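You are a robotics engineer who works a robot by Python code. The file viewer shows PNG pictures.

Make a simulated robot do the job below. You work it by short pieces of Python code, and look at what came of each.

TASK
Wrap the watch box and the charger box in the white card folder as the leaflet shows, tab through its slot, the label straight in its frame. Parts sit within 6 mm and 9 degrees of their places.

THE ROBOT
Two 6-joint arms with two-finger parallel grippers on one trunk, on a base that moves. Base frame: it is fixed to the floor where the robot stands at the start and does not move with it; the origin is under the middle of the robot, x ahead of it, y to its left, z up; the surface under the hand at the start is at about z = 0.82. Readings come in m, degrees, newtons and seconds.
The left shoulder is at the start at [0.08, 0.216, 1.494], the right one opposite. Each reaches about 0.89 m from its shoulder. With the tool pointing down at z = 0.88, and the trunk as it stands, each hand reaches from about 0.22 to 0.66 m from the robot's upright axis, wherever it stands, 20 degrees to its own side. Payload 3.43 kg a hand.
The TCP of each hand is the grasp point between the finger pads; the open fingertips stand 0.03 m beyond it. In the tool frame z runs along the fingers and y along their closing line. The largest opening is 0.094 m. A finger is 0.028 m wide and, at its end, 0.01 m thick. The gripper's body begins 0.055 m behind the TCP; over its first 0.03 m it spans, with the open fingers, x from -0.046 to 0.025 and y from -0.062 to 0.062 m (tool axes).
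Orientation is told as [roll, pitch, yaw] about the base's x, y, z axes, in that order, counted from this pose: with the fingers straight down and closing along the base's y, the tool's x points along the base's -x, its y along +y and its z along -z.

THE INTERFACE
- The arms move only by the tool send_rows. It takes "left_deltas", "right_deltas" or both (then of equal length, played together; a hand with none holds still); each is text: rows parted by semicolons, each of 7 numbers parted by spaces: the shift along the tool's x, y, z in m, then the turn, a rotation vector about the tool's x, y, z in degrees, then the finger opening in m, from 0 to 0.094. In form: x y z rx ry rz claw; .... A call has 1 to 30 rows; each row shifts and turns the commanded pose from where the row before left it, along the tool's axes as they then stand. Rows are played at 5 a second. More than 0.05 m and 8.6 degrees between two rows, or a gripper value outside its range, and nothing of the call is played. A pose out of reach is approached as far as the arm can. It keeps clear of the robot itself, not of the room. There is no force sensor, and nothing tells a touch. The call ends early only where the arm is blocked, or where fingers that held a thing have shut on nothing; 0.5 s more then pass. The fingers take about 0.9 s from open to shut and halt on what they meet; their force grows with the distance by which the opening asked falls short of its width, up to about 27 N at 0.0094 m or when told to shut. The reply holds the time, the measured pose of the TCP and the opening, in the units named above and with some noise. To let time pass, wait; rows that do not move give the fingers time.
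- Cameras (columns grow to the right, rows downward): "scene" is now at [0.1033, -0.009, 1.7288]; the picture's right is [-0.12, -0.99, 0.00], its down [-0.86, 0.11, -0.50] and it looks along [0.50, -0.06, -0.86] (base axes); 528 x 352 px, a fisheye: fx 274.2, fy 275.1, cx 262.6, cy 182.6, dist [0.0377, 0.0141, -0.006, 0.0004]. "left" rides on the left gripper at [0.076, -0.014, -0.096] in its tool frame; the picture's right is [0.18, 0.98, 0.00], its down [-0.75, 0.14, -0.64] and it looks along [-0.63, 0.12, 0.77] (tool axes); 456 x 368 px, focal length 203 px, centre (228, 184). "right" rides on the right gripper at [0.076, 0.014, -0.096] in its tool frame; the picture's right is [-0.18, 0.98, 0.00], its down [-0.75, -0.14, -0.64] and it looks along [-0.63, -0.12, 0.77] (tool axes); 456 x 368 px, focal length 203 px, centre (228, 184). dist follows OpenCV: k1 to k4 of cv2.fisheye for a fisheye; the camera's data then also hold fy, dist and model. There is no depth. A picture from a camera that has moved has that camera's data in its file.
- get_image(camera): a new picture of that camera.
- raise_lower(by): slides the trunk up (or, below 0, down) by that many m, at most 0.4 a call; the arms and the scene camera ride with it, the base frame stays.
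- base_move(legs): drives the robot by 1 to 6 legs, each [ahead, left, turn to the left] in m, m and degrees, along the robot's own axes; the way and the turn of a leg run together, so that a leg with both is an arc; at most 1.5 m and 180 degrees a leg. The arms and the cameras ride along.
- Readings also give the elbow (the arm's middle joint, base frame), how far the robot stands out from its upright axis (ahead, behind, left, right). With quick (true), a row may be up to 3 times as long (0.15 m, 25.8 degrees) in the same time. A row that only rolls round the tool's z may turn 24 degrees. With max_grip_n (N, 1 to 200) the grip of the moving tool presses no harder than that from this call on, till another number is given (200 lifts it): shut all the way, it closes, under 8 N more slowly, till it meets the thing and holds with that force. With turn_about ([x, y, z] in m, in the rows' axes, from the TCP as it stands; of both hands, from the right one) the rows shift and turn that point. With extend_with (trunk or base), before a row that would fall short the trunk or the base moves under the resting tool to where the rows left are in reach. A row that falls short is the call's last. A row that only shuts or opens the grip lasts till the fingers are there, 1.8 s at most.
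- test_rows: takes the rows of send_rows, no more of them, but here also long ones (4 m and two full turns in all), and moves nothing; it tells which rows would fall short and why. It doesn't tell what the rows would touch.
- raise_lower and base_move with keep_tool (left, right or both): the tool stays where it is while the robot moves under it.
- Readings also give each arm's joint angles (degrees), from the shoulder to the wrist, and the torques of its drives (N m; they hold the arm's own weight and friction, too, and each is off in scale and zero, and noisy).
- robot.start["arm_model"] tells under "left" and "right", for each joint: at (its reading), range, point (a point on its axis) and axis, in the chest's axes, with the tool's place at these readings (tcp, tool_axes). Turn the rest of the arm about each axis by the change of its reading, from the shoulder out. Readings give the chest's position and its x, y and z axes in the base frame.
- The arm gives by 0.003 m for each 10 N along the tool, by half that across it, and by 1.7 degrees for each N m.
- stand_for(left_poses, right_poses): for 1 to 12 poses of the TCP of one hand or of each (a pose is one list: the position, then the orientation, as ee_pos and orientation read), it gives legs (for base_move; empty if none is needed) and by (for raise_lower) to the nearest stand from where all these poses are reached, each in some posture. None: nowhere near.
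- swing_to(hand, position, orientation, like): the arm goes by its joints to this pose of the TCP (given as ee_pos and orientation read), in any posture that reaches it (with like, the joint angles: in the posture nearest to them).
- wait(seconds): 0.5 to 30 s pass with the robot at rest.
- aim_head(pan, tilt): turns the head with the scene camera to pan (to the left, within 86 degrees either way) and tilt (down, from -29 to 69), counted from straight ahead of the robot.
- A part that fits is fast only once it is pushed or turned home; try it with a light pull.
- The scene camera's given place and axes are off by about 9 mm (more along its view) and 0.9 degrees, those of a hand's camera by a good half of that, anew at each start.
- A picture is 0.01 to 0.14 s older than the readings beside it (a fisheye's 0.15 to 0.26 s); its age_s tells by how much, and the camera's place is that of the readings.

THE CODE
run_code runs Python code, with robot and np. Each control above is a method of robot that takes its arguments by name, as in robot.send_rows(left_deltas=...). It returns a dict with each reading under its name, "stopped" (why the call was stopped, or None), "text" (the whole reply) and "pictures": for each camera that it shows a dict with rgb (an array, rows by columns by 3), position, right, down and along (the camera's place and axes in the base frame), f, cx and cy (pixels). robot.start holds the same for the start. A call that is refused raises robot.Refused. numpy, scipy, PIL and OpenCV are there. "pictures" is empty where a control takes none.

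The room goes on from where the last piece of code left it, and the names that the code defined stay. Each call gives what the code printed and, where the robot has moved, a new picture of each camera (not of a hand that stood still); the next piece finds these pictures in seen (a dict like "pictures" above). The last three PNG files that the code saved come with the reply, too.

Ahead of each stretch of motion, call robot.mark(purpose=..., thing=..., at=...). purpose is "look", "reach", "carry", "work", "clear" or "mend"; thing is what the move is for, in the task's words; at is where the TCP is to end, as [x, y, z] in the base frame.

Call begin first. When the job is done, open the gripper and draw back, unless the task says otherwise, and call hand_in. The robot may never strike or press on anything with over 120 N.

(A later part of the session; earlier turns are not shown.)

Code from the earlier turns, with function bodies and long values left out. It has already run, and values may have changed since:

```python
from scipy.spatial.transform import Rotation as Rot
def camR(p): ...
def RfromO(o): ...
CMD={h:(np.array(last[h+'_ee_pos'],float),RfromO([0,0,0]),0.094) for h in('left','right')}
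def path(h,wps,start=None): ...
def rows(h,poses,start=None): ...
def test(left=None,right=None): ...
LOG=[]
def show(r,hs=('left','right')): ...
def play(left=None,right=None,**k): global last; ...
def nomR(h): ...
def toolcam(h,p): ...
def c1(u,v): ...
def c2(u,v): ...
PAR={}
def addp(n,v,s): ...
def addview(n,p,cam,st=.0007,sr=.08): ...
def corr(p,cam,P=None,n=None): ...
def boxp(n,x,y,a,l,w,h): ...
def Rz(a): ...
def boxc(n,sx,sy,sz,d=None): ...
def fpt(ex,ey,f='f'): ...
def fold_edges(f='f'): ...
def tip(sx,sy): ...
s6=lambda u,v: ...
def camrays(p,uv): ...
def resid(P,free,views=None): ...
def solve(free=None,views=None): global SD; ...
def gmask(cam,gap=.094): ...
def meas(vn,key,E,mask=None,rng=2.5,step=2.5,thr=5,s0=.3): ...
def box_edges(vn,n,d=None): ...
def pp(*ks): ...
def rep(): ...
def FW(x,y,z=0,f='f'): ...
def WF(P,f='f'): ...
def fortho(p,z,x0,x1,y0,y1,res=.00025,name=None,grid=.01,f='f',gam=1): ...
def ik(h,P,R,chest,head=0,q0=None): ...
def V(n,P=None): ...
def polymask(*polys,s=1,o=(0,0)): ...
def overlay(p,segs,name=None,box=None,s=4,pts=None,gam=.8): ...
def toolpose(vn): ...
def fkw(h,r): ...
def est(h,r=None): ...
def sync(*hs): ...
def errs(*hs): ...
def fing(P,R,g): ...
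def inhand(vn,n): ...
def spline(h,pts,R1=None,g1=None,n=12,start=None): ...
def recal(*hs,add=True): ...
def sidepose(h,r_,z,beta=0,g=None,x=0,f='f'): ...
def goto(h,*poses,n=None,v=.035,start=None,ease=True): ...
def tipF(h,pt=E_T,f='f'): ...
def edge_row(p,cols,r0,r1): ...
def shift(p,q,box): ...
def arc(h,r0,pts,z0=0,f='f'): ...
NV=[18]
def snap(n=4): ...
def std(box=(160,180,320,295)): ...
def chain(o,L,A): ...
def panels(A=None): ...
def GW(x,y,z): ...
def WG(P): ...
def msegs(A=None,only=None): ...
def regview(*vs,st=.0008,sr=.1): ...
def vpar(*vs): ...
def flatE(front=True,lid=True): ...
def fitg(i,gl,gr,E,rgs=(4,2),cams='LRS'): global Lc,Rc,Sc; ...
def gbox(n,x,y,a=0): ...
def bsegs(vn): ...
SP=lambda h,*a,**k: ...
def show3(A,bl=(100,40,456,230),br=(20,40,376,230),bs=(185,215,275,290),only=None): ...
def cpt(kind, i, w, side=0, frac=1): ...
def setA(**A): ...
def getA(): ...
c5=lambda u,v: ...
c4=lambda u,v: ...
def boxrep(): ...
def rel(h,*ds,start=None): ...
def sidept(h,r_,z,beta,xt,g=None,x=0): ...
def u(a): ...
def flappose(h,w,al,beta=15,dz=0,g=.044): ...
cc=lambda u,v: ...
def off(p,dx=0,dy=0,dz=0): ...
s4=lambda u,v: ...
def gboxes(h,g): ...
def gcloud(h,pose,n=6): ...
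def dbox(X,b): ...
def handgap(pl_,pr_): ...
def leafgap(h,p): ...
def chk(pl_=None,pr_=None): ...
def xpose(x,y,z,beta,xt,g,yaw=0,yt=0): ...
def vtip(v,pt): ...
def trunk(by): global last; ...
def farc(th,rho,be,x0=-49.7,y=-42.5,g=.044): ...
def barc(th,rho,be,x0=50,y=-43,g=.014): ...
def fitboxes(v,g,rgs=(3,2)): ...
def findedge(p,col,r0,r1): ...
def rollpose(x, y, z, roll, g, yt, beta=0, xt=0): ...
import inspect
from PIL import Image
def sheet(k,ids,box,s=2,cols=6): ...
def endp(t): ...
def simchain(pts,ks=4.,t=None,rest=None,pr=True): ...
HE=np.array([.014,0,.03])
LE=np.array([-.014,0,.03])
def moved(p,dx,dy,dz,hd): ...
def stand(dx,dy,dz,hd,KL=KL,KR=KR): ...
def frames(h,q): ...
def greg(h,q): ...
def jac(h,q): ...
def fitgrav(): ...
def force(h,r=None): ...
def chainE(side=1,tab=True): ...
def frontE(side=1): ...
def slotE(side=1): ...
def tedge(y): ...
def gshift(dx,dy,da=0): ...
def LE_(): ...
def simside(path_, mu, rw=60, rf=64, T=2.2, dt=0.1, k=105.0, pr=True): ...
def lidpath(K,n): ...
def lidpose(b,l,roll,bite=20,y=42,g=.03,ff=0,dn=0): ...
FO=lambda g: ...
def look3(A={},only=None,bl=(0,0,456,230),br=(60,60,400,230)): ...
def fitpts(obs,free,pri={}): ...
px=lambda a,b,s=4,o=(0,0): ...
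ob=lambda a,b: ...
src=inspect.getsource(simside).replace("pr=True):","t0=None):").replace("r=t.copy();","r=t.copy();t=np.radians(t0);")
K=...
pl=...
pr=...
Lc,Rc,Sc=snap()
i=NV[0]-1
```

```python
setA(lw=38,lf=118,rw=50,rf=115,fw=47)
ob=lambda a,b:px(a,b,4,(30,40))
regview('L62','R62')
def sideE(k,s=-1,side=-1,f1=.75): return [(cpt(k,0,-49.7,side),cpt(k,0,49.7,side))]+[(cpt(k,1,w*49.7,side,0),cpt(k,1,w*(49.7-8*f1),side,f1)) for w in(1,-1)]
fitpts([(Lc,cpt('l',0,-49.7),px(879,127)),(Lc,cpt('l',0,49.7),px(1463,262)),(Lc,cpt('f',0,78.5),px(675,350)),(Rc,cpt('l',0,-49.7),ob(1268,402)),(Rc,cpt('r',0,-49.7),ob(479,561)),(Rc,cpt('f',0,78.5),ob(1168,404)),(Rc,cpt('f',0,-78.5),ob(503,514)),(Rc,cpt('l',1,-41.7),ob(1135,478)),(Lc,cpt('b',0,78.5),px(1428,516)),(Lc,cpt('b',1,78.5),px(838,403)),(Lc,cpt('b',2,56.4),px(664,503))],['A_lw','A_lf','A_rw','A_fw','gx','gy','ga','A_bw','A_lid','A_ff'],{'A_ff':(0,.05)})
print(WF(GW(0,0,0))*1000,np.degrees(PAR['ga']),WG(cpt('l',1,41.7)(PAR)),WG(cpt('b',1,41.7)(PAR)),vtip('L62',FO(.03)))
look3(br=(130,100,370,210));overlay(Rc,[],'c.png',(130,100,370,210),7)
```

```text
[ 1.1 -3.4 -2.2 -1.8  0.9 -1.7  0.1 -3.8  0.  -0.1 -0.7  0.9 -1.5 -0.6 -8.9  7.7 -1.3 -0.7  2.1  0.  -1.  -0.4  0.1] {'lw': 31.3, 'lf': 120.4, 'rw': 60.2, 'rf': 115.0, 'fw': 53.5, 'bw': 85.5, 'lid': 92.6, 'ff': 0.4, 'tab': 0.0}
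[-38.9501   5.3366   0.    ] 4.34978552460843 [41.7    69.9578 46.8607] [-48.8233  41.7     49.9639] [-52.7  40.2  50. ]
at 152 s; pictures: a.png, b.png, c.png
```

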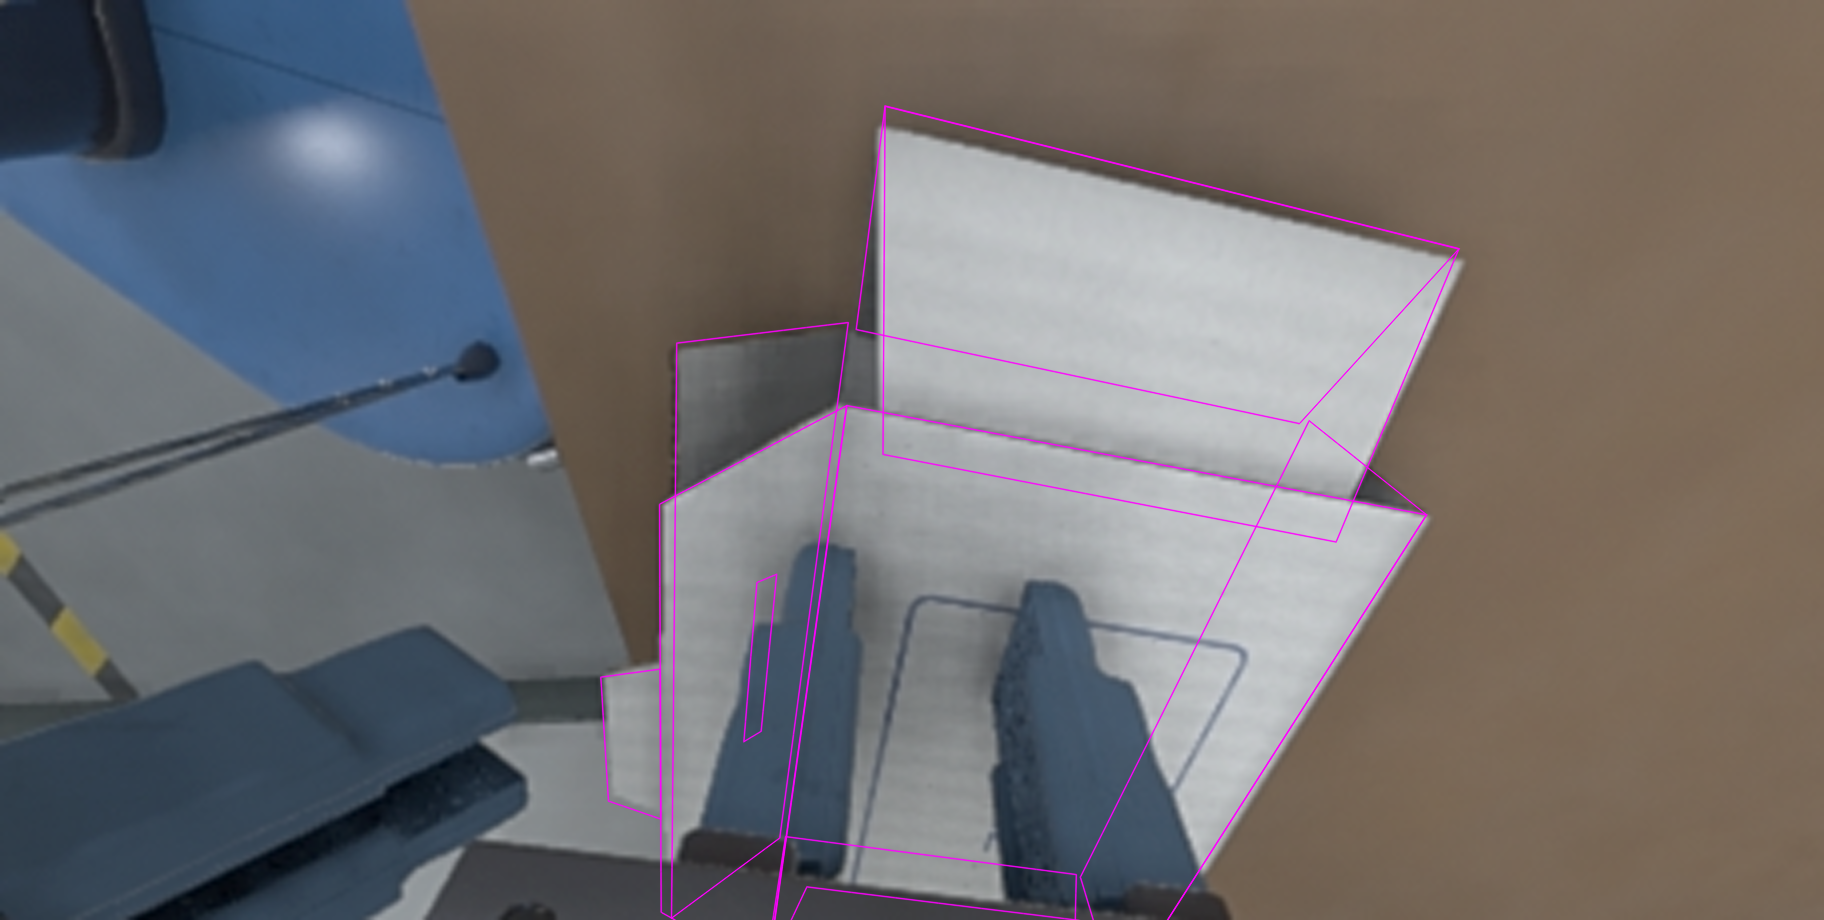

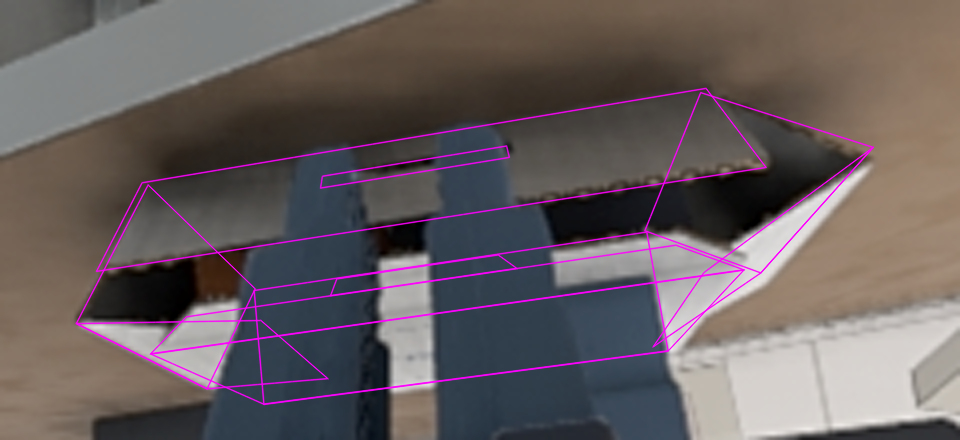

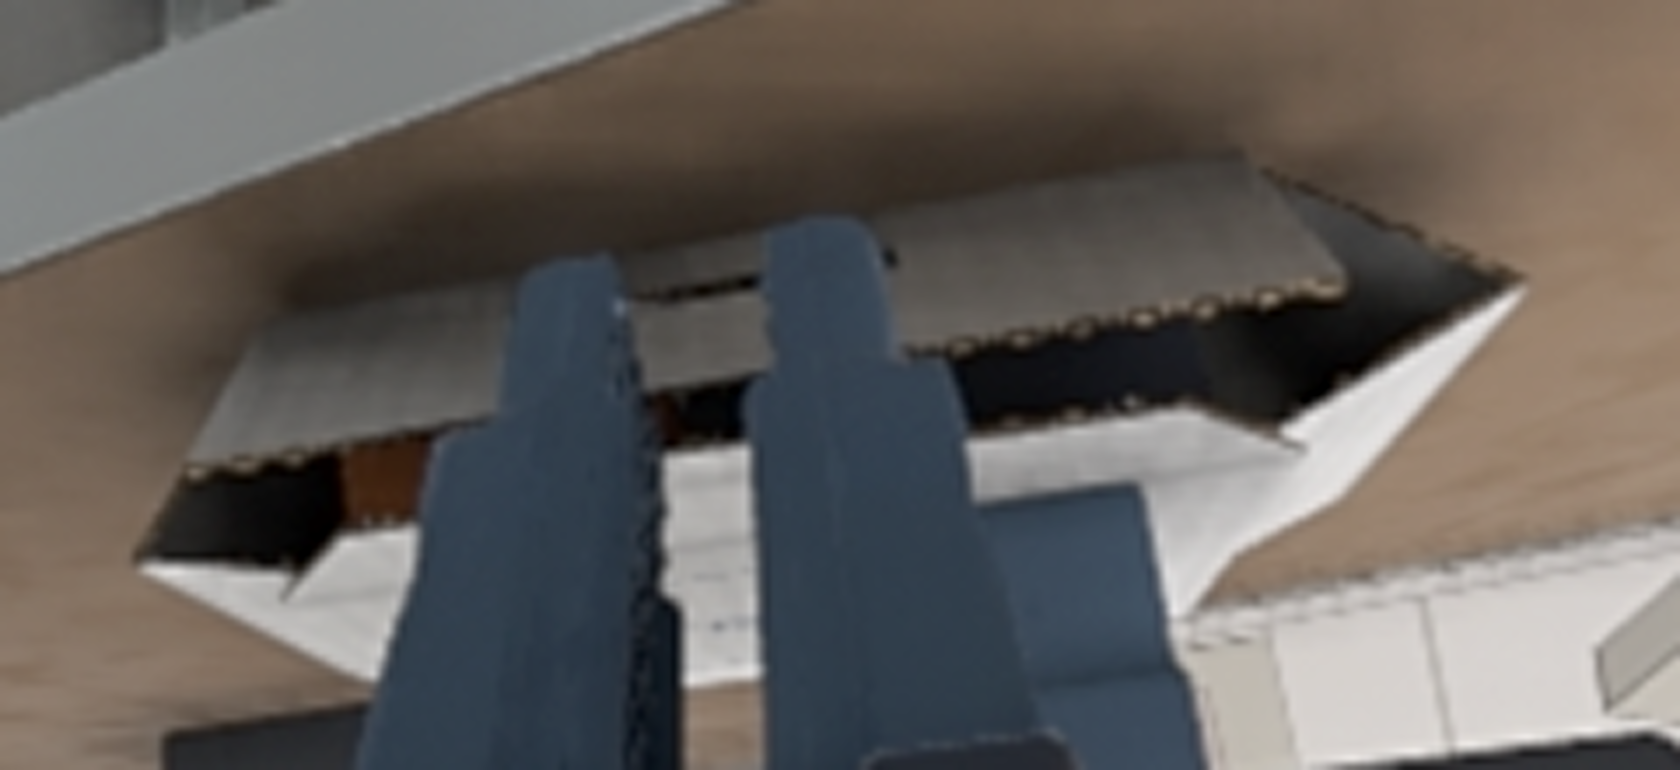

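```python
ob=lambda a,b:px(a,b,7,(130,100))
fitpts([(Lc,cpt('l',0,-49.7,-1),px(879,127)),(Lc,cpt('l',0,49.7,-1),px(1463,262)),(Lc,cpt('f',0,78.5),px(675,350)),(Rc,cpt('l',0,-49.7),ob(1520,280)),(Rc,cpt('r',0,-49.7),ob(138,560)),(Rc,cpt('f',0,78.5),ob(1345,288)),(Rc,cpt('f',0,-78.5),ob(185,472)),(Rc,cpt('f',0,78.5,-1,0),ob(1243,153)),(Rc,cpt('b',1,78.5),ob(1305,447)),(Rc,cpt('b',1,-78.5),ob(283,600)),(Rc,cpt('b',2,56.4),ob(1187,400)),(Lc,cpt('b',0,78.5,-1),px(1429,516)),(Lc,cpt('b',1,78.5),px(838,403)),(Lc,cpt('b',2,56.4),px(664,503))],['A_lw','A_rw','A_fw','gx','gy','ga','A_bw','A_lid','A_ff'],{'A_ff':(0,.05)})
print(WF(GW(0,0,0))*1000,np.degrees(PAR['ga']),WG(cpt('b',1,41.7)(PAR)),vtip('L62',FO(.03)),vtip('R62',LE))
overlay(Rc,msegs({},['lw','rw','fw','lid','ff','tab']),'c.png',(130,100,370,210),7)
for c,r in LOG: print(r['time'],[WG(c[h][0]+c[h][1]@LE).round().tolist() for h in c]) if 45<r['time']<82 else 0
```

```text
[ 0.4 -0.1 -0.9 -0.2  0.6 -1.8 -1.3 -0.  -0.1  0.1 -1.   0.3 -1.6  0.6 -1.1 -0.4 -0.8  0.8 -2.4  0.5 -1.4  0.8 -0.  -2.2  1.4 -1.3 -0.8 -1.5 -0.1] {'lw': 36.5, 'lf': 120.4, 'rw': 57.9, 'rf': 115.0, 'fw': 52.7, 'bw': 86.5, 'lid': 92.8, 'ff': -0.3, 'tab': 0.0}
[-37.9174   5.9898   0.    ] 4.932289549470868 [-49.6075  41.7     48.093 ] [-53.3  40.1  50. ] [-104.9    2.3   57.7]
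45.9 [[38.0, 65.0, 37.0], [38.0, -82.0, 37.0]]
47.1 [[38.0, 85.0, 6.0], [38.0, -82.0, 37.0]]
48.5 [[38.0, 84.0, 7.0], [38.0, -60.0, 35.0]]
56.6 [[41.0, 103.0, 76.0], [46.0, -20.0, 54.0]]
59.3 [[41.0, 104.0, 76.0], [46.0, -20.0, 27.0]]
60.6 [[41.0, 104.0, 76.0], [44.0, -29.0, 27.0]]
61.1 [[41.0, 104.0, 76.0], [44.0, -29.0, 27.0]]
63.1 [[42.0, 89.0, 99.0], [43.0, -87.0, 97.0]]
65.4 [[42.0, 89.0, 99.0], [43.0, -87.0, 97.0]]
67.0 [[42.0, 44.0, 80.0], [43.0, -37.0, 81.0]]
68.2 [[43.0, 31.0, 51.0], [43.0, -23.0, 50.0]]
81.4 [[43.0, 59.0, 104.0], [43.0, -51.0, 104.0]]
at 152 s; pictures: c.png
```

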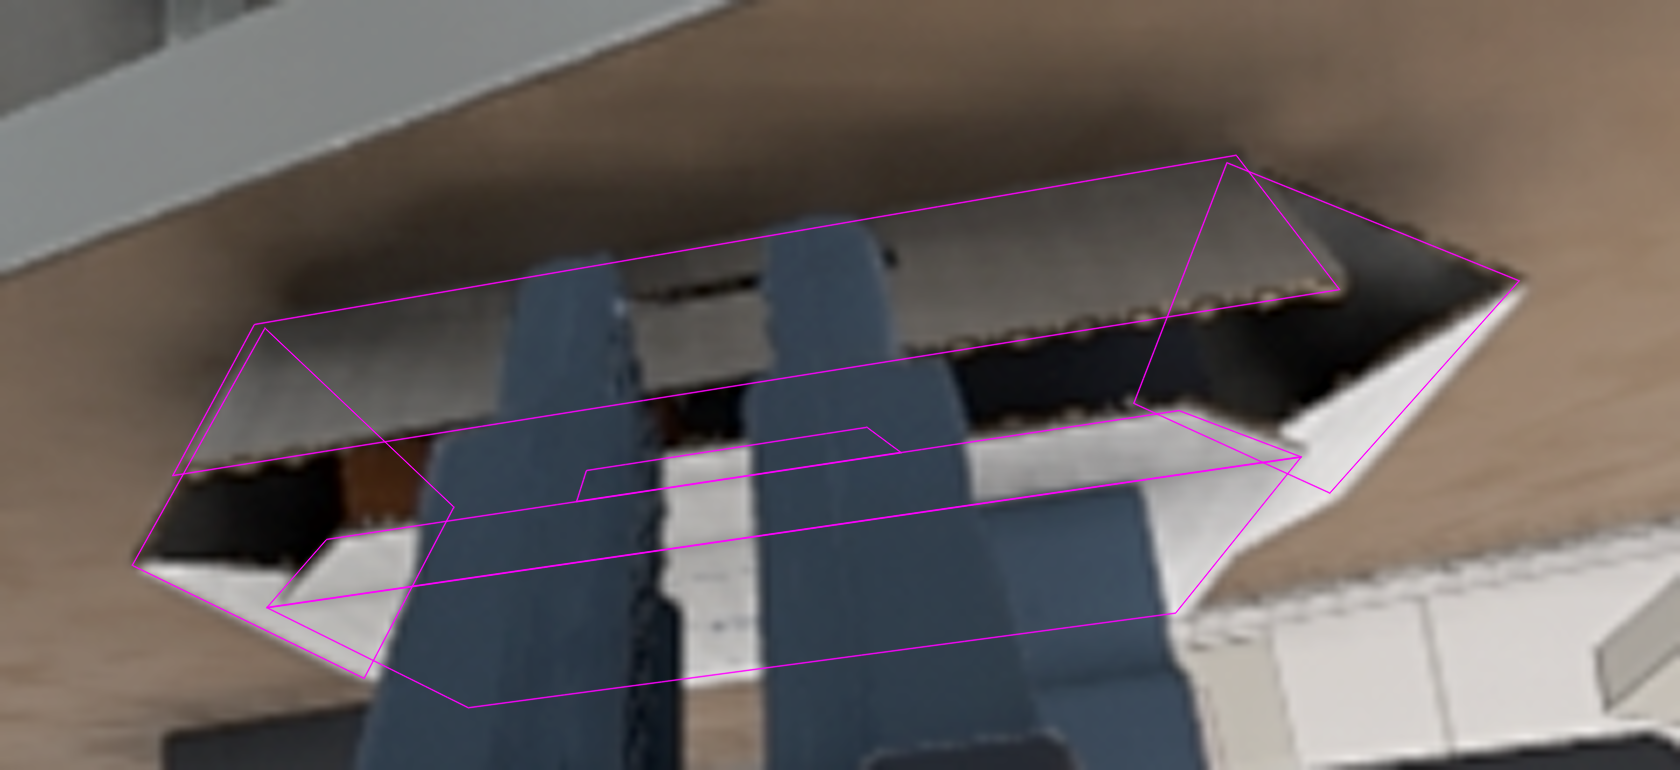

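```python
def gpose(x,y,z,r,beta,g,xt,yt,yaw=0):
    R=Rz(PAR['ga']+np.radians(yaw))@Rot.from_euler('x',r,degrees=True).as_matrix()@RfromO([0,-beta,0]);return (GW(x,y,z)-R@[xt/1000,yt/1000,.03],R,g)
hold=lambda g,x=-30,y=-50,z=48.5:gpose(x,y,z,20,15,g,14,g*500)
t=hold(.064)
pr=spline('right',[off(t,-70,25,30)[0],off(t,-20,-2,22)[0],off(t,0,0,6)[0]],t[1],.064,n=7)+[off(t,0,0,2),t,t]
RI=lambda g:np.array([.014,-g/2,.03]);LI=lambda g:np.array([.014,g/2,.03])
for p in pr: print(WG(p[0]+p[1]@LI(.064)).round(),WG(p[0]+p[1]@RI(.064)).round(),WG(p[0]+p[1]@[-.014,0,.03]).round())
chk(None,pr);test(None,pr)
lw_=lambda y,z,b=15:rollpose(-5,y,z,0,.03,0,b,-14)
tl=lw_(122,17)
pl=rel('left',(0,1,6))+spline('left',[lw_(75,64,7)[0],lw_(118,48)[0],tl[0]],tl[1],n=6,start=off(CMD['left'],0,1,6))
for p in pl: print(WG(p[0]+p[1]@LE).round(),WG(p[0]+p[1]@HE).round())
pl2=[lw_(y,z) for y,z in((111,18),(104,23),(96,29),(88,33),(83,34.5),(83,34.5))]
chk(pl+pl2,[t]);test(pl+pl2)
```

```text
[-126.   21.   49.] [-125.  -43.   47.] [-102.  -11.   63.]
[-120.    4.   59.] [-119.  -60.   53.] [-95. -29.  70.]
[-105.  -18.   68.] [-104.  -82.   59.] [-80. -52.  76.]
[-81. -40.  73.] [ -80. -102.   60.] [-54. -73.  77.]
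[-55. -52.  70.] [ -54. -114.   54.] [-28. -86.  71.]
[-39. -53.  62.] [ -38. -114.   43.] [-12. -86.  60.]
[-30. -50.  54.] [ -30. -110.   33.] [ -3. -83.  50.]
[-30. -50.  50.] [ -30. -110.   29.] [ -3. -83.  46.]
[-30. -50.  48.] [ -30. -110.   27.] [ -3. -83.  44.]
[-30. -50.  48.] [ -30. -110.   27.] [ -3. -83.  44.]
hand gap [37, 26, 9, 32, 47, 51, 52, 52, 52, 52]
leaflet [276, 276, 276, 276, 276, 276, 276, 276, 276, 276]
lowest [[48, 48, 48, 48, 48, 48, 48, 48, 48, 48], [46, 52, 57, 58, 51, 40, 29, 25, 23, 23]]
every row is in reach
[-29.  29.  54.] [-29.  57.  54.]
[-20.  39.  59.] [-20.  67.  58.]
[-10.  58.  64.] [-10.  86.  61.]
[-4. 88. 62.] [ -4. 116.  58.]
[ -5. 117.  50.] [ -5. 145.  45.]
[ -5. 124.  31.] [ -5. 151.  25.]
[ -5. 122.  17.] [ -5. 149.  10.]
hand gap [54, 67, 91, 125, 157, 162, 161, 150, 144, 138, 130, 125, 125]
leaflet [278, 270, 256, 240, 226, 214, 206, 210, 213, 218, 222, 224, 224]
lowest [[54, 58, 61, 58, 45, 25, 10, 11, 16, 22, 26, 27, 27], [23, 23, 23, 23, 23, 23, 23, 23, 23, 23, 23, 23, 23]]
every row is in reach
at 152 s; pictures: scene
```

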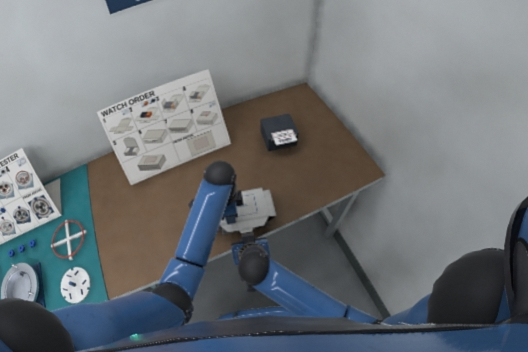

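```python
pr=spline('right',[off(t,-80,8,28)[0],off(t,-25,-4,24)[0],off(t,0,0,6)[0]],t[1],.064,n=7)+[off(t,0,0,1.5),t]
gaps=[handgap(CMD['left'],p) for p in pr];print(gaps);assert min(gaps)>14
robot.mark(purpose='mend',thing='card folder: hold the lid and push the leaning side walls in',at=t[0].tolist())
PL=[CMD['left']]*9+pl+pl2
PR=pr+[t]*6+[hold(g) for g in(.058,.052,.047,.042,.037,.037,.037)]
play(PL,PR);print(force('left'),force('right'));Lc,Rc,Sc=snap();i=NV[0]-1
print(vtip(f'L{i}',LE),tipF('left',LE,'g'),vtip(f'R{i}',LI(.037)),vtip(f'R{i}',RI(.037)))
setA(lw=82,lf=95,rw=82,rf=95)
look3(br=(30,20,430,230))
```

```text
[41, 36, 30, 45, 51, 52, 52, 52, 52]
left [0.4459 0.199  0.8796] [  0.1 -14.8 -84.7] gap 0.0305 | err mm [ 1.4 -1.4 -0.7] deg [ 0.21 -0.08  0.39]
   q [ -7.5   8.2   0.   88.   14.3 -92.6 -75.9] tq [ 0.08 11.86  0.29  7.17  0.65  0.3  -0.11]
right [0.4395 0.0174 0.8921] [ 20.7 -14.1  -0.5] gap 0.0369 | err mm [-1.6  0.8 -1.1] deg [ 0.05 -0.02 -0.18]
   q [-11.4   1.4   0.   96.3  17.8 -80.1   8.7] tq [-0.34  9.86 -0.48  5.84  0.51  0.48 -0.07]
t 156.3 stopped None chest [-0.0447  0.0907  1.4352]
[ 0.  -1.7  0.3] [ 2.9  1.9 -4.8]
views 63
[-3.  82.  34.7] (array([-3.5, 81.8, 34.6]), array([-5. , 83. , 34.5])) [-30.3 -50.   48.6] [-30.4 -84.8  35.9]
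at 156 s; pictures: scene, right, left, a.png, b.png
```

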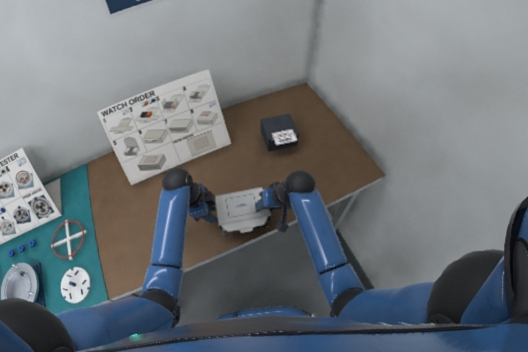

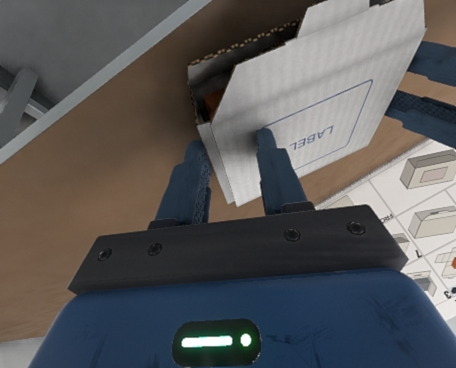

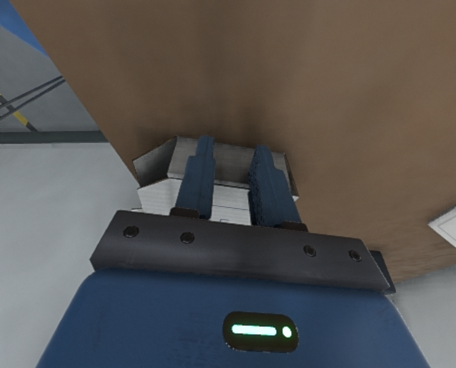

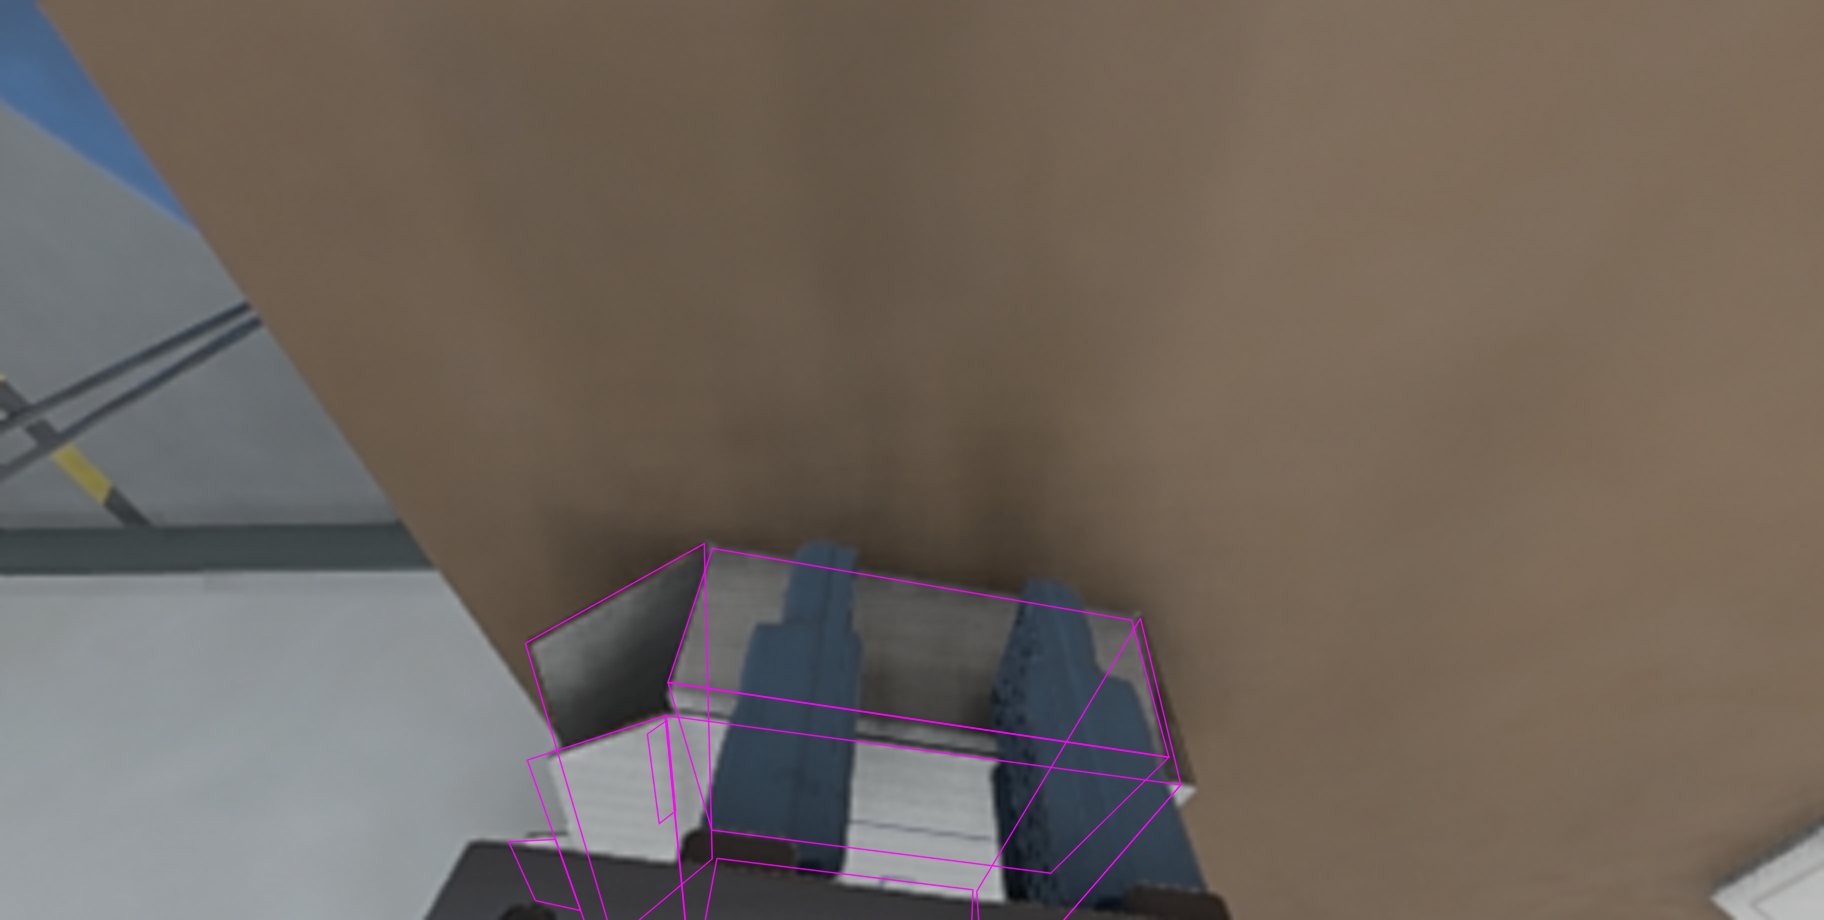

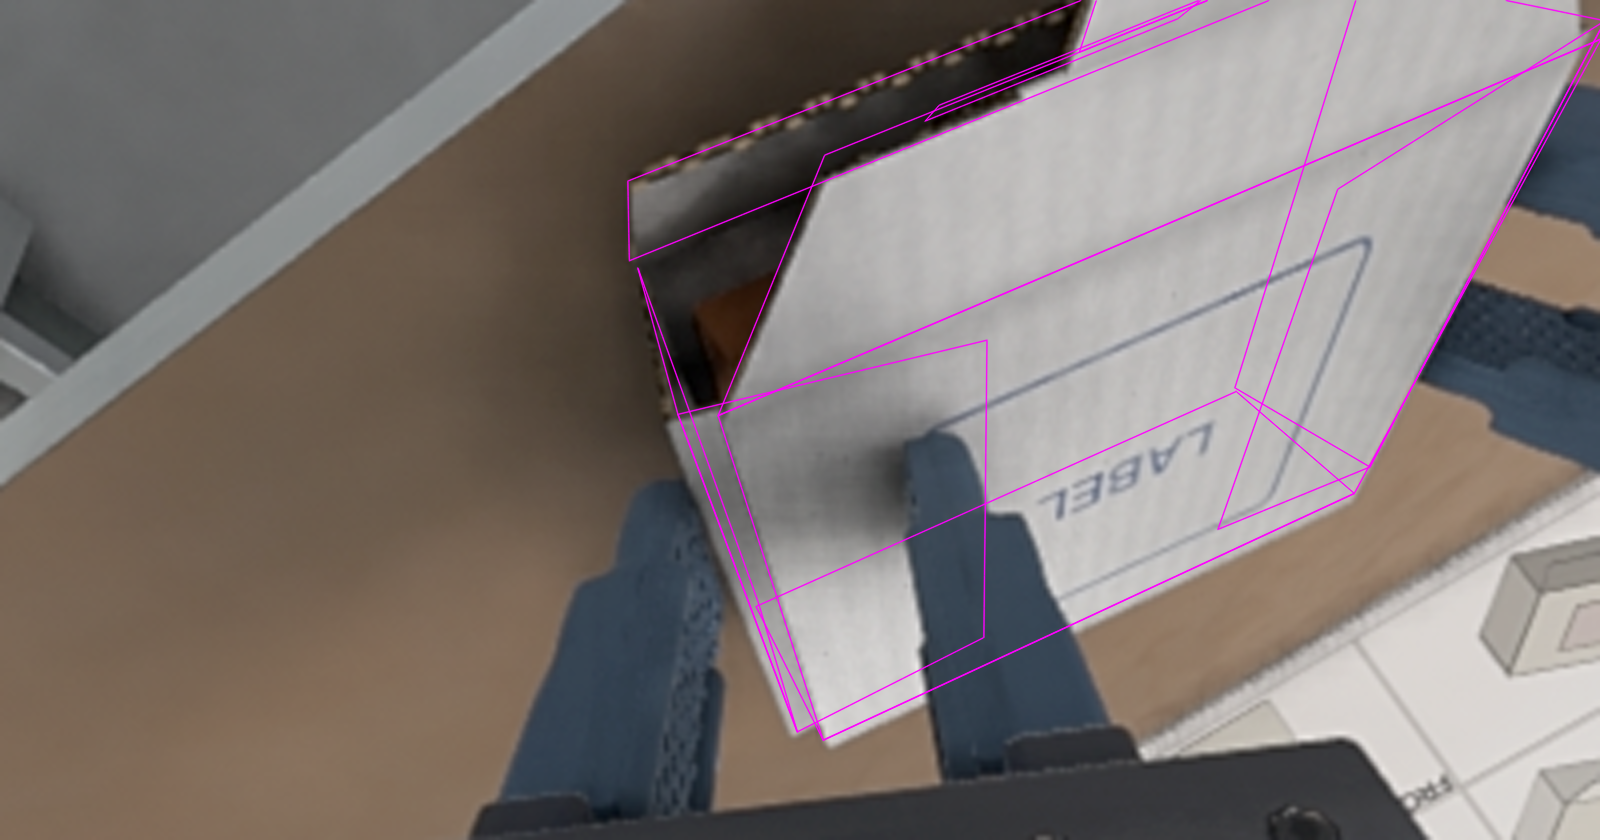

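```python
PL=[lw_(y,z) for y,z in((79.5,35),(76.5,35),(76.3,35))];PR=[hold(.029,y=y,z=z) for y,z in((-51,48.7),(-49.3,49),(-49.3,49))]
play(PL,PR);print(force('left'),force('right'))
Lc,Rc,Sc=snap();i=NV[0]-1
print(vtip(f'L{i}',LE),tipF('left',LE,'g'),vtip(f'R{i}',LI(.029)),vtip(f'R{i}',RI(.029)))
setA(lw=93,lf=85,rw=92,rf=85,bw=84.5,lid=95.5)
look3(only=['lw','rw','lid','ff','fw','tab'],bl=(110,100,340,230),br=(130,0,456,230))
```

```text
left [0.4458 0.193  0.8801] [  0.1 -14.8 -84.9] gap 0.0302 | err mm [ 0.7 -0.7 -0.7] deg [ 0.21 -0.08  0.19]
   q [ -8.4   8.2   0.   88.1  14.3 -92.5 -75.1] tq [-0.35 11.22  0.36  7.14  0.41  0.26 -0.05]
right [0.4408 0.0206 0.8932] [ 20.8 -14.1  -0.4] gap 0.029 | err mm [ 0.1 -0.4 -1.9] deg [ 0.15 -0.02 -0.06]
   q [-11.9   1.5   0.   96.3  17.7 -80.2   9.3] tq [-0.09  9.38 -0.62  6.7   0.28  0.36 -0.09]
t 157.4 stopped None chest [-0.0447  0.0905  1.4352]
[ 0.  -1.  -0.4] [ 1.7  0.1 -2.4]
views 64
[-6.5 75.  35.9] (array([-5.4, 75.2, 35.4]), array([-5. , 76.3, 35. ])) [-30.7 -49.5  49.8] [-30.8 -76.7  39.8]
at 157 s; pictures: scene, right, left, a.png, b.png
```

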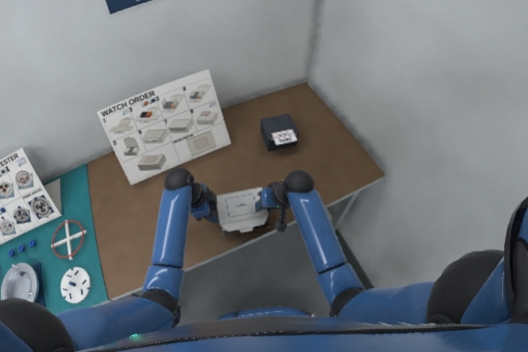

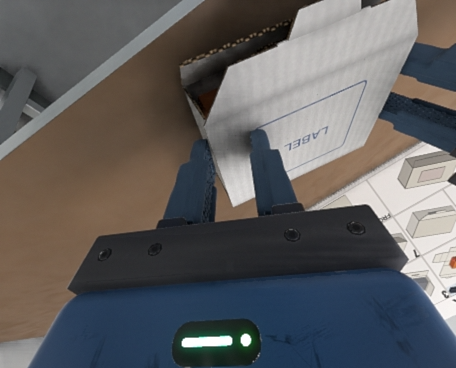

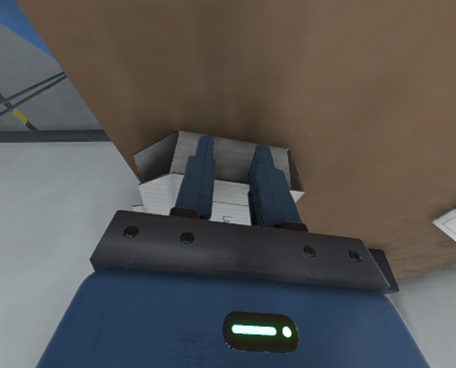

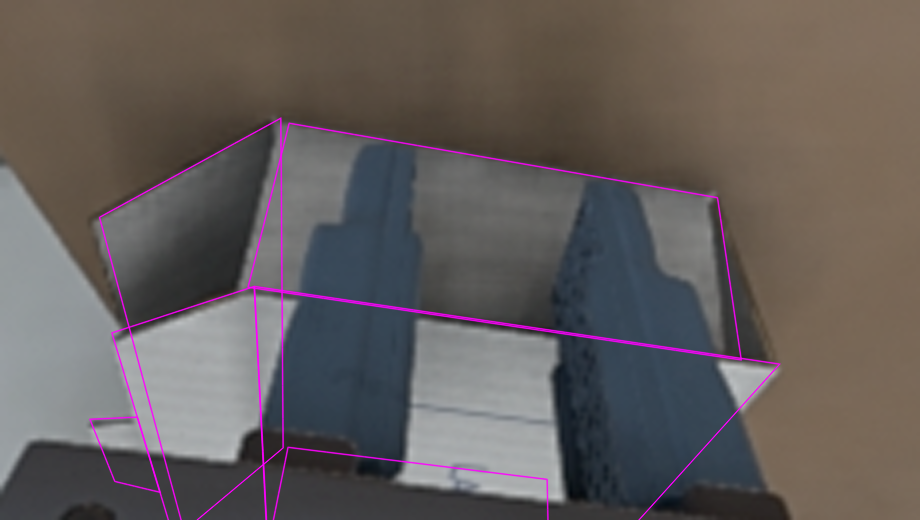

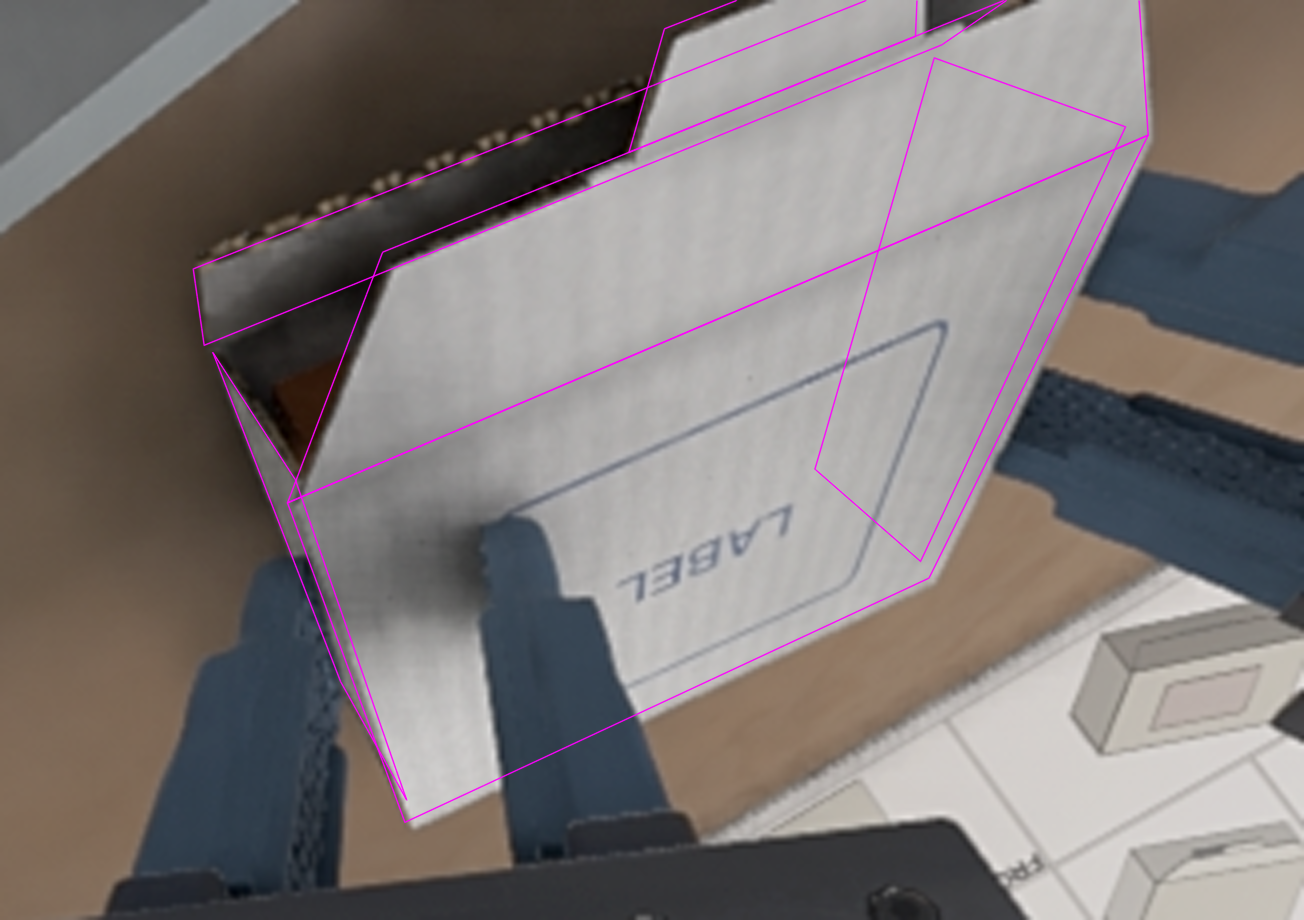

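```python
last=robot.wait(seconds=4)
lp=lambda x,z,roll=0,y=43,g=.03:rollpose(x,y,z,roll,g,-(g*500+10))
tl=lp(-67,49.5)
pl=[lw_(82,37)]+spline('left',[off(lw_(86,56),-3,0,0)[0],off(tl,8,14,12)[0],off(tl,0,0,2)[0]],tl[1],n=6,start=lw_(82,37))+[tl,tl]
for p in pl: print(WG(p[0]+p[1]@LE).round(),WG(p[0]+p[1]@HE).round())
chk(pl);test(pl);assert min(handgap(p,CMD['right']) for p in pl)>14
assert all(WG(p[0]+p[1]@LE)[1]>81 or min(WG(p[0]+p[1]@e)[2] for e in(LE,HE))>51 for p in pl[:-2])
robot.mark(purpose='reach',thing='card folder: hold the lid down',at=tl[0].tolist())
play(pl);print(force('left'),force('right'));Lc,Rc,Sc=snap();i=NV[0]-1
print(vtip(f'L{i}',FO(.03)),tipF('left',FO(.03),'g'),vtip(f'R{i}',LI(.029)))
setA(lw=88)
look3(only=['lw','rw','lid','ff','fw','tab'],bl=(110,40,400,230),br=(130,0,456,230))
```

```text
[-5. 82. 37.] [ -5. 109.  30.]
[-6. 87. 46.] [ -6. 114.  40.]
[-10.  87.  58.] [-10. 114.  53.]
[-19.  70.  66.] [-19.  98.  63.]
[-31.  46.  65.] [-31.  74.  62.]
[-38.  34.  58.] [-38.  62.  57.]
[-42.  29.  51.] [-42.  57.  51.]
[-42.  29.  49.] [-42.  57.  49.]
[-42.  29.  49.] [-42.  57.  49.]
hand gap [112, 113, 109, 89, 62, 44, 35, 35, 35]
leaflet [225, 231, 242, 260, 277, 285, 288, 287, 287]
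lowest [[30, 40, 53, 63, 62, 57, 51, 49, 49], [36, 36, 36, 36, 36, 36, 36, 36, 36]]
every row is in reach
left [0.4131 0.1341 0.9004] [  0.    0.  -85.2] gap 0.0305 | err mm [ 0.2 -2.   0.5] deg [ 0.    0.   -0.13]
   q [ -24.2    9.3    0.    91.4    0.  -100.7  -60.6] tq [ 0.5  11.16  0.33  7.35 -0.03  0.21 -0.08]
t 163.2 stopped None chest [-0.0446  0.0905  1.4352]
[ 0.4 -0.4 -0.1] [ 1.3 -0.7 -2. ]
views 65
[-65.9  40.7  50.5] (array([-66.7,  41. ,  50.5]), array([-67. ,  43. ,  49.5])) [-30.8 -49.6  49.8]
at 163 s; pictures: scene, left, a.png, b.png
```

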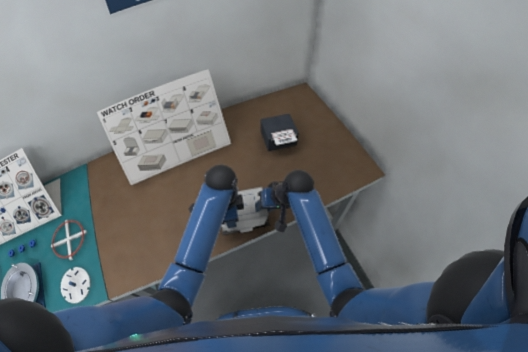

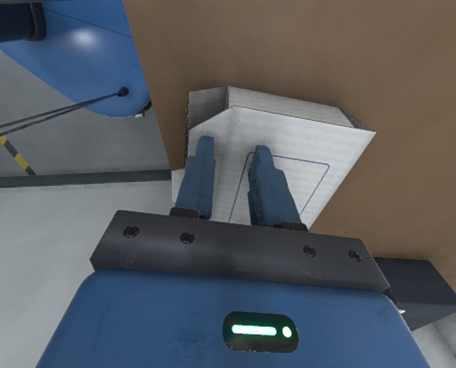

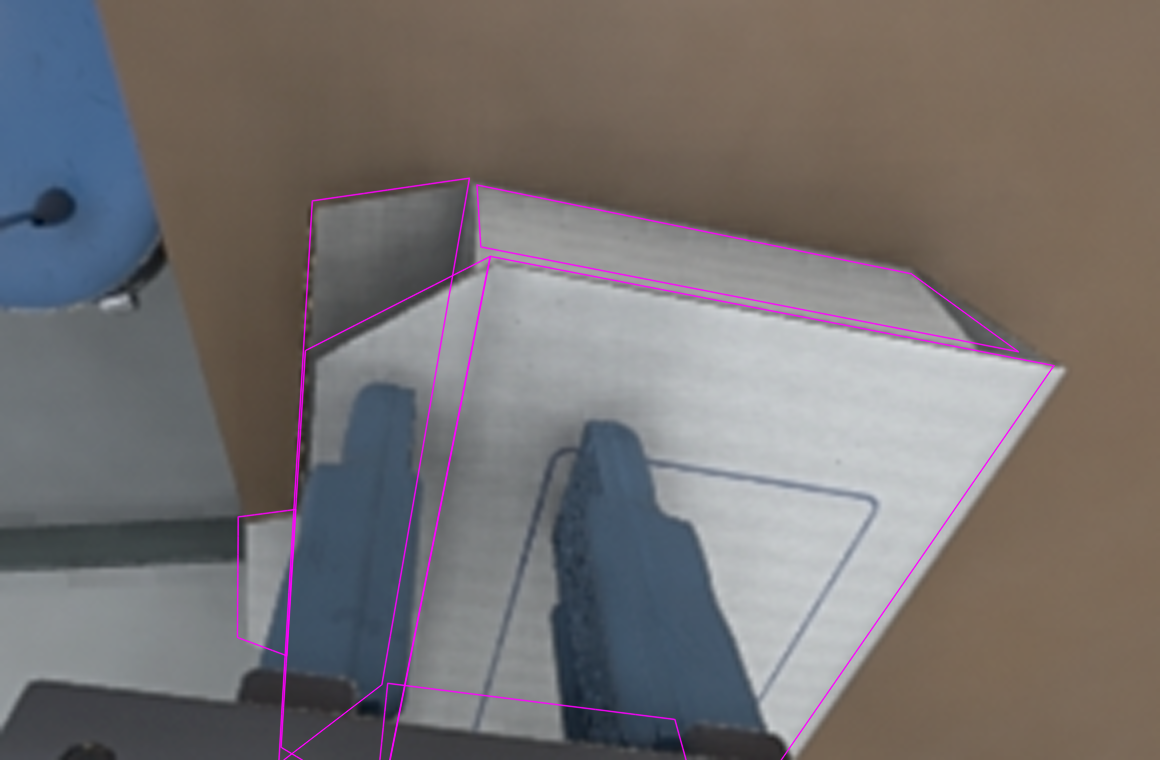

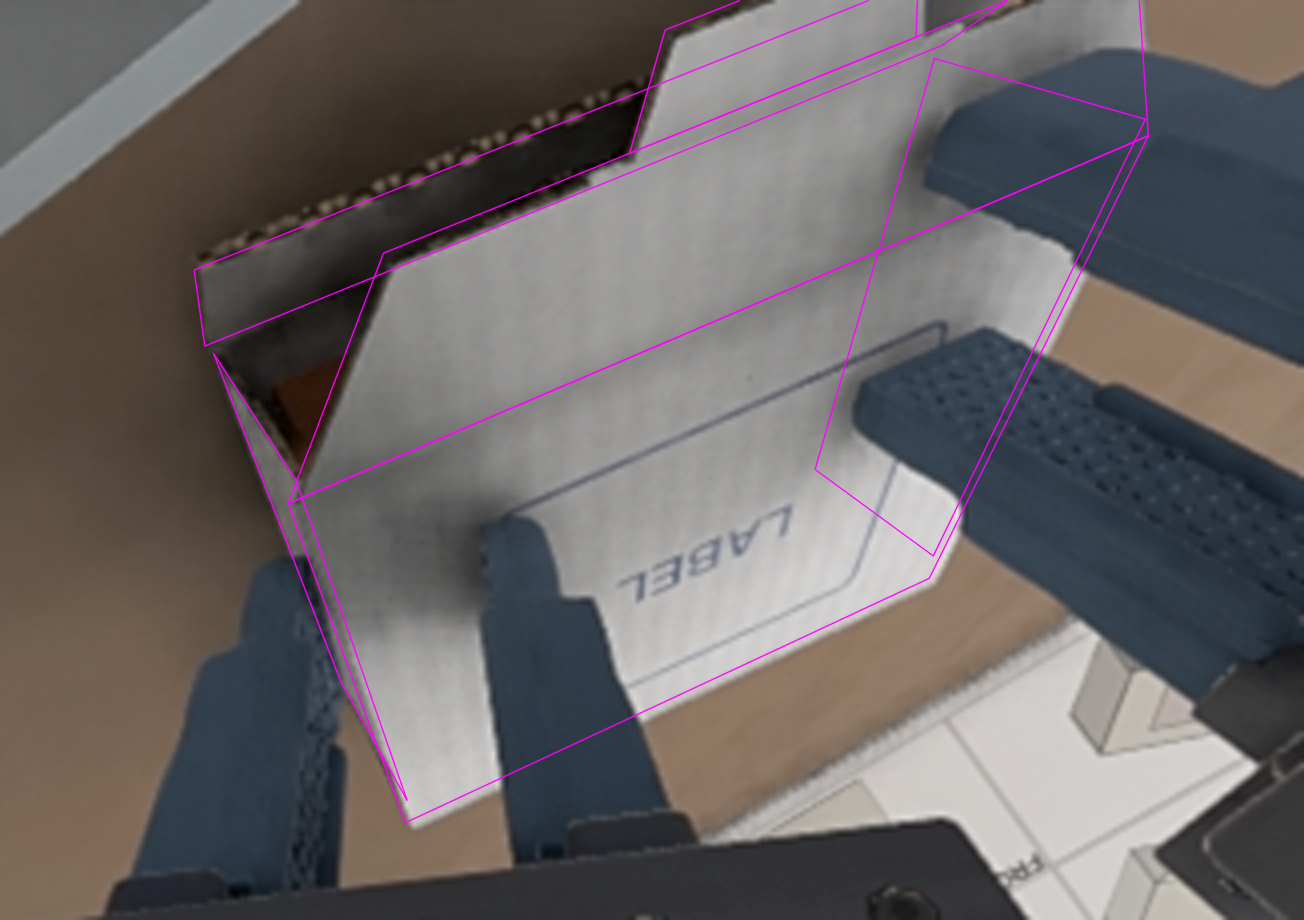

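```python
def fpose(x,z,beta,b=18,y=0,g=.014): return xpose(x+b*np.sin(np.radians(beta)),y,z-b*np.cos(np.radians(beta)),beta,-14,g)
tr=fpose(-99,47.5,18)
p0=rel('right',(0,-3,4,.036),(-3,-3,12))
pr=p0+spline('right',[off(p0[-1],-55,10,8)[0],off(tr,-8,-18,24)[0],tr[0]],tr[1],.014,n=7,start=p0[-1])+[tr]
pl=[lp(-67,48.5)]*2+[lp(x,z) for x,z in((-69,48),(-71.5,47.5),(-73.5,47),(-74,46),(-73.5,44),(-73,42.5))]
for p in pr: print([WG(p[0]+p[1]@[a,b*(p[2]/2+.01),.03]).round().tolist() for a,b in((-.014,1),(-.014,-1),(.014,-1))])
chk(pl,pr);test(pl,pr);assert min(handgap(pl[min(j,7)],p) for j,p in enumerate(pr))>14
```

```text
[[-3.0, -42.0, 64.0], [-3.0, -95.0, 45.0], [-30.0, -92.0, 38.0]]
[[-6.0, -45.0, 76.0], [-6.0, -98.0, 57.0], [-33.0, -95.0, 50.0]]
[[-19.0, -57.0, 75.0], [-19.0, -90.0, 65.0], [-46.0, -87.0, 58.0]]
[[-39.0, -56.0, 78.0], [-39.0, -89.0, 69.0], [-66.0, -87.0, 62.0]]
[[-65.0, -45.0, 77.0], [-65.0, -79.0, 71.0], [-92.0, -77.0, 63.0]]
[[-91.0, -22.0, 71.0], [-91.0, -55.0, 66.0], [-118.0, -54.0, 58.0]]
[[-102.0, 0.0, 57.0], [-102.0, -34.0, 54.0], [-128.0, -33.0, 45.0]]
[[-99.0, 11.0, 42.0], [-99.0, -23.0, 41.0], [-126.0, -22.0, 32.0]]
[[-93.0, 17.0, 30.0], [-93.0, -17.0, 30.0], [-120.0, -17.0, 22.0]]
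[[-93.0, 17.0, 30.0], [-93.0, -17.0, 30.0], [-120.0, -17.0, 22.0]]
hand gap [38, 41, 39, 34, 21, -6, -7, -7, -10, -10]
leaflet [287, 287, 288, 290, 292, 292, 291, 290, 290, 290]
lowest [[48, 48, 48, 47, 47, 46, 44, 42, 42, 42], [38, 50, 58, 62, 63, 58, 45, 32, 22, 22]]
every row is in reach
Traceback (most recent call last):
  File "code109", line 7, in <module>
    chk(pl,pr);test(pl,pr);assert min(handgap(pl[min(j,7)],p) for j,p in enumerate(pr))>14
                                  ^^^^^^^^^^^^^^^^^^^^^^^^^^^^^^^^^^^^^^^^^^^^^^^^^^^^^^^^
AssertionError
at 163 s; pictures: scene
```

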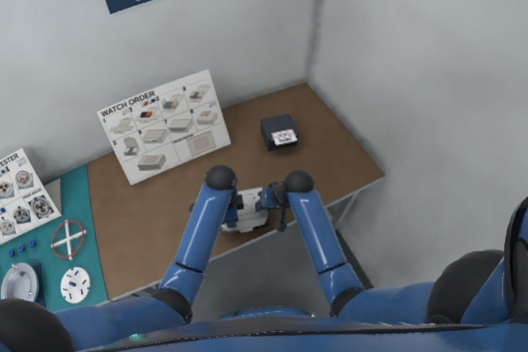

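```python
def boxsegs(P,R,B):
    S=[]
    for b in B:
        C={(i,j,k):P+R@[b[0][i],b[1][j],b[2][k]] for i in(0,1) for j in(0,1) for k in(0,1)}
        S+=[(C[a],C[c]) for a in C for c in C if a<c and sum(x!=y for x,y in zip(a,c))==1]
    return S
B=[((-.046,-.02),(-.022,.022),(-.10,-.055)),((-.028,.027),(-.055,.055),(-.125,-.055))]
ims=[overlay(V(f'L{i}'),boxsegs(*toolpose(f'R{i}'),B),None,bx,4,gam=.6) for i,bx in((49,(0,0,200,240)),(50,(0,0,200,240)))]
Image.fromarray(np.hstack(ims)).save('a.png')
ims=[overlay(V(f'L{i}'),boxsegs(*toolpose(f'R{i}'),B),None,bx,4,gam=.6) for i,bx in((53,(0,128,200,368)),(61,(0,60,200,300)))]
Image.fromarray(np.hstack(ims)).save('b.png')
Image.fromarray(np.hstack([overlay(V('S64'),s,None,(155,155,325,245),5,gam=.6) for s in([],boxsegs(*toolpose('R64'),B)+boxsegs(*toolpose('L64'),B))])).save('c.png')
```

```text
at 163 s; pictures: a.png, b.png, c.png
```

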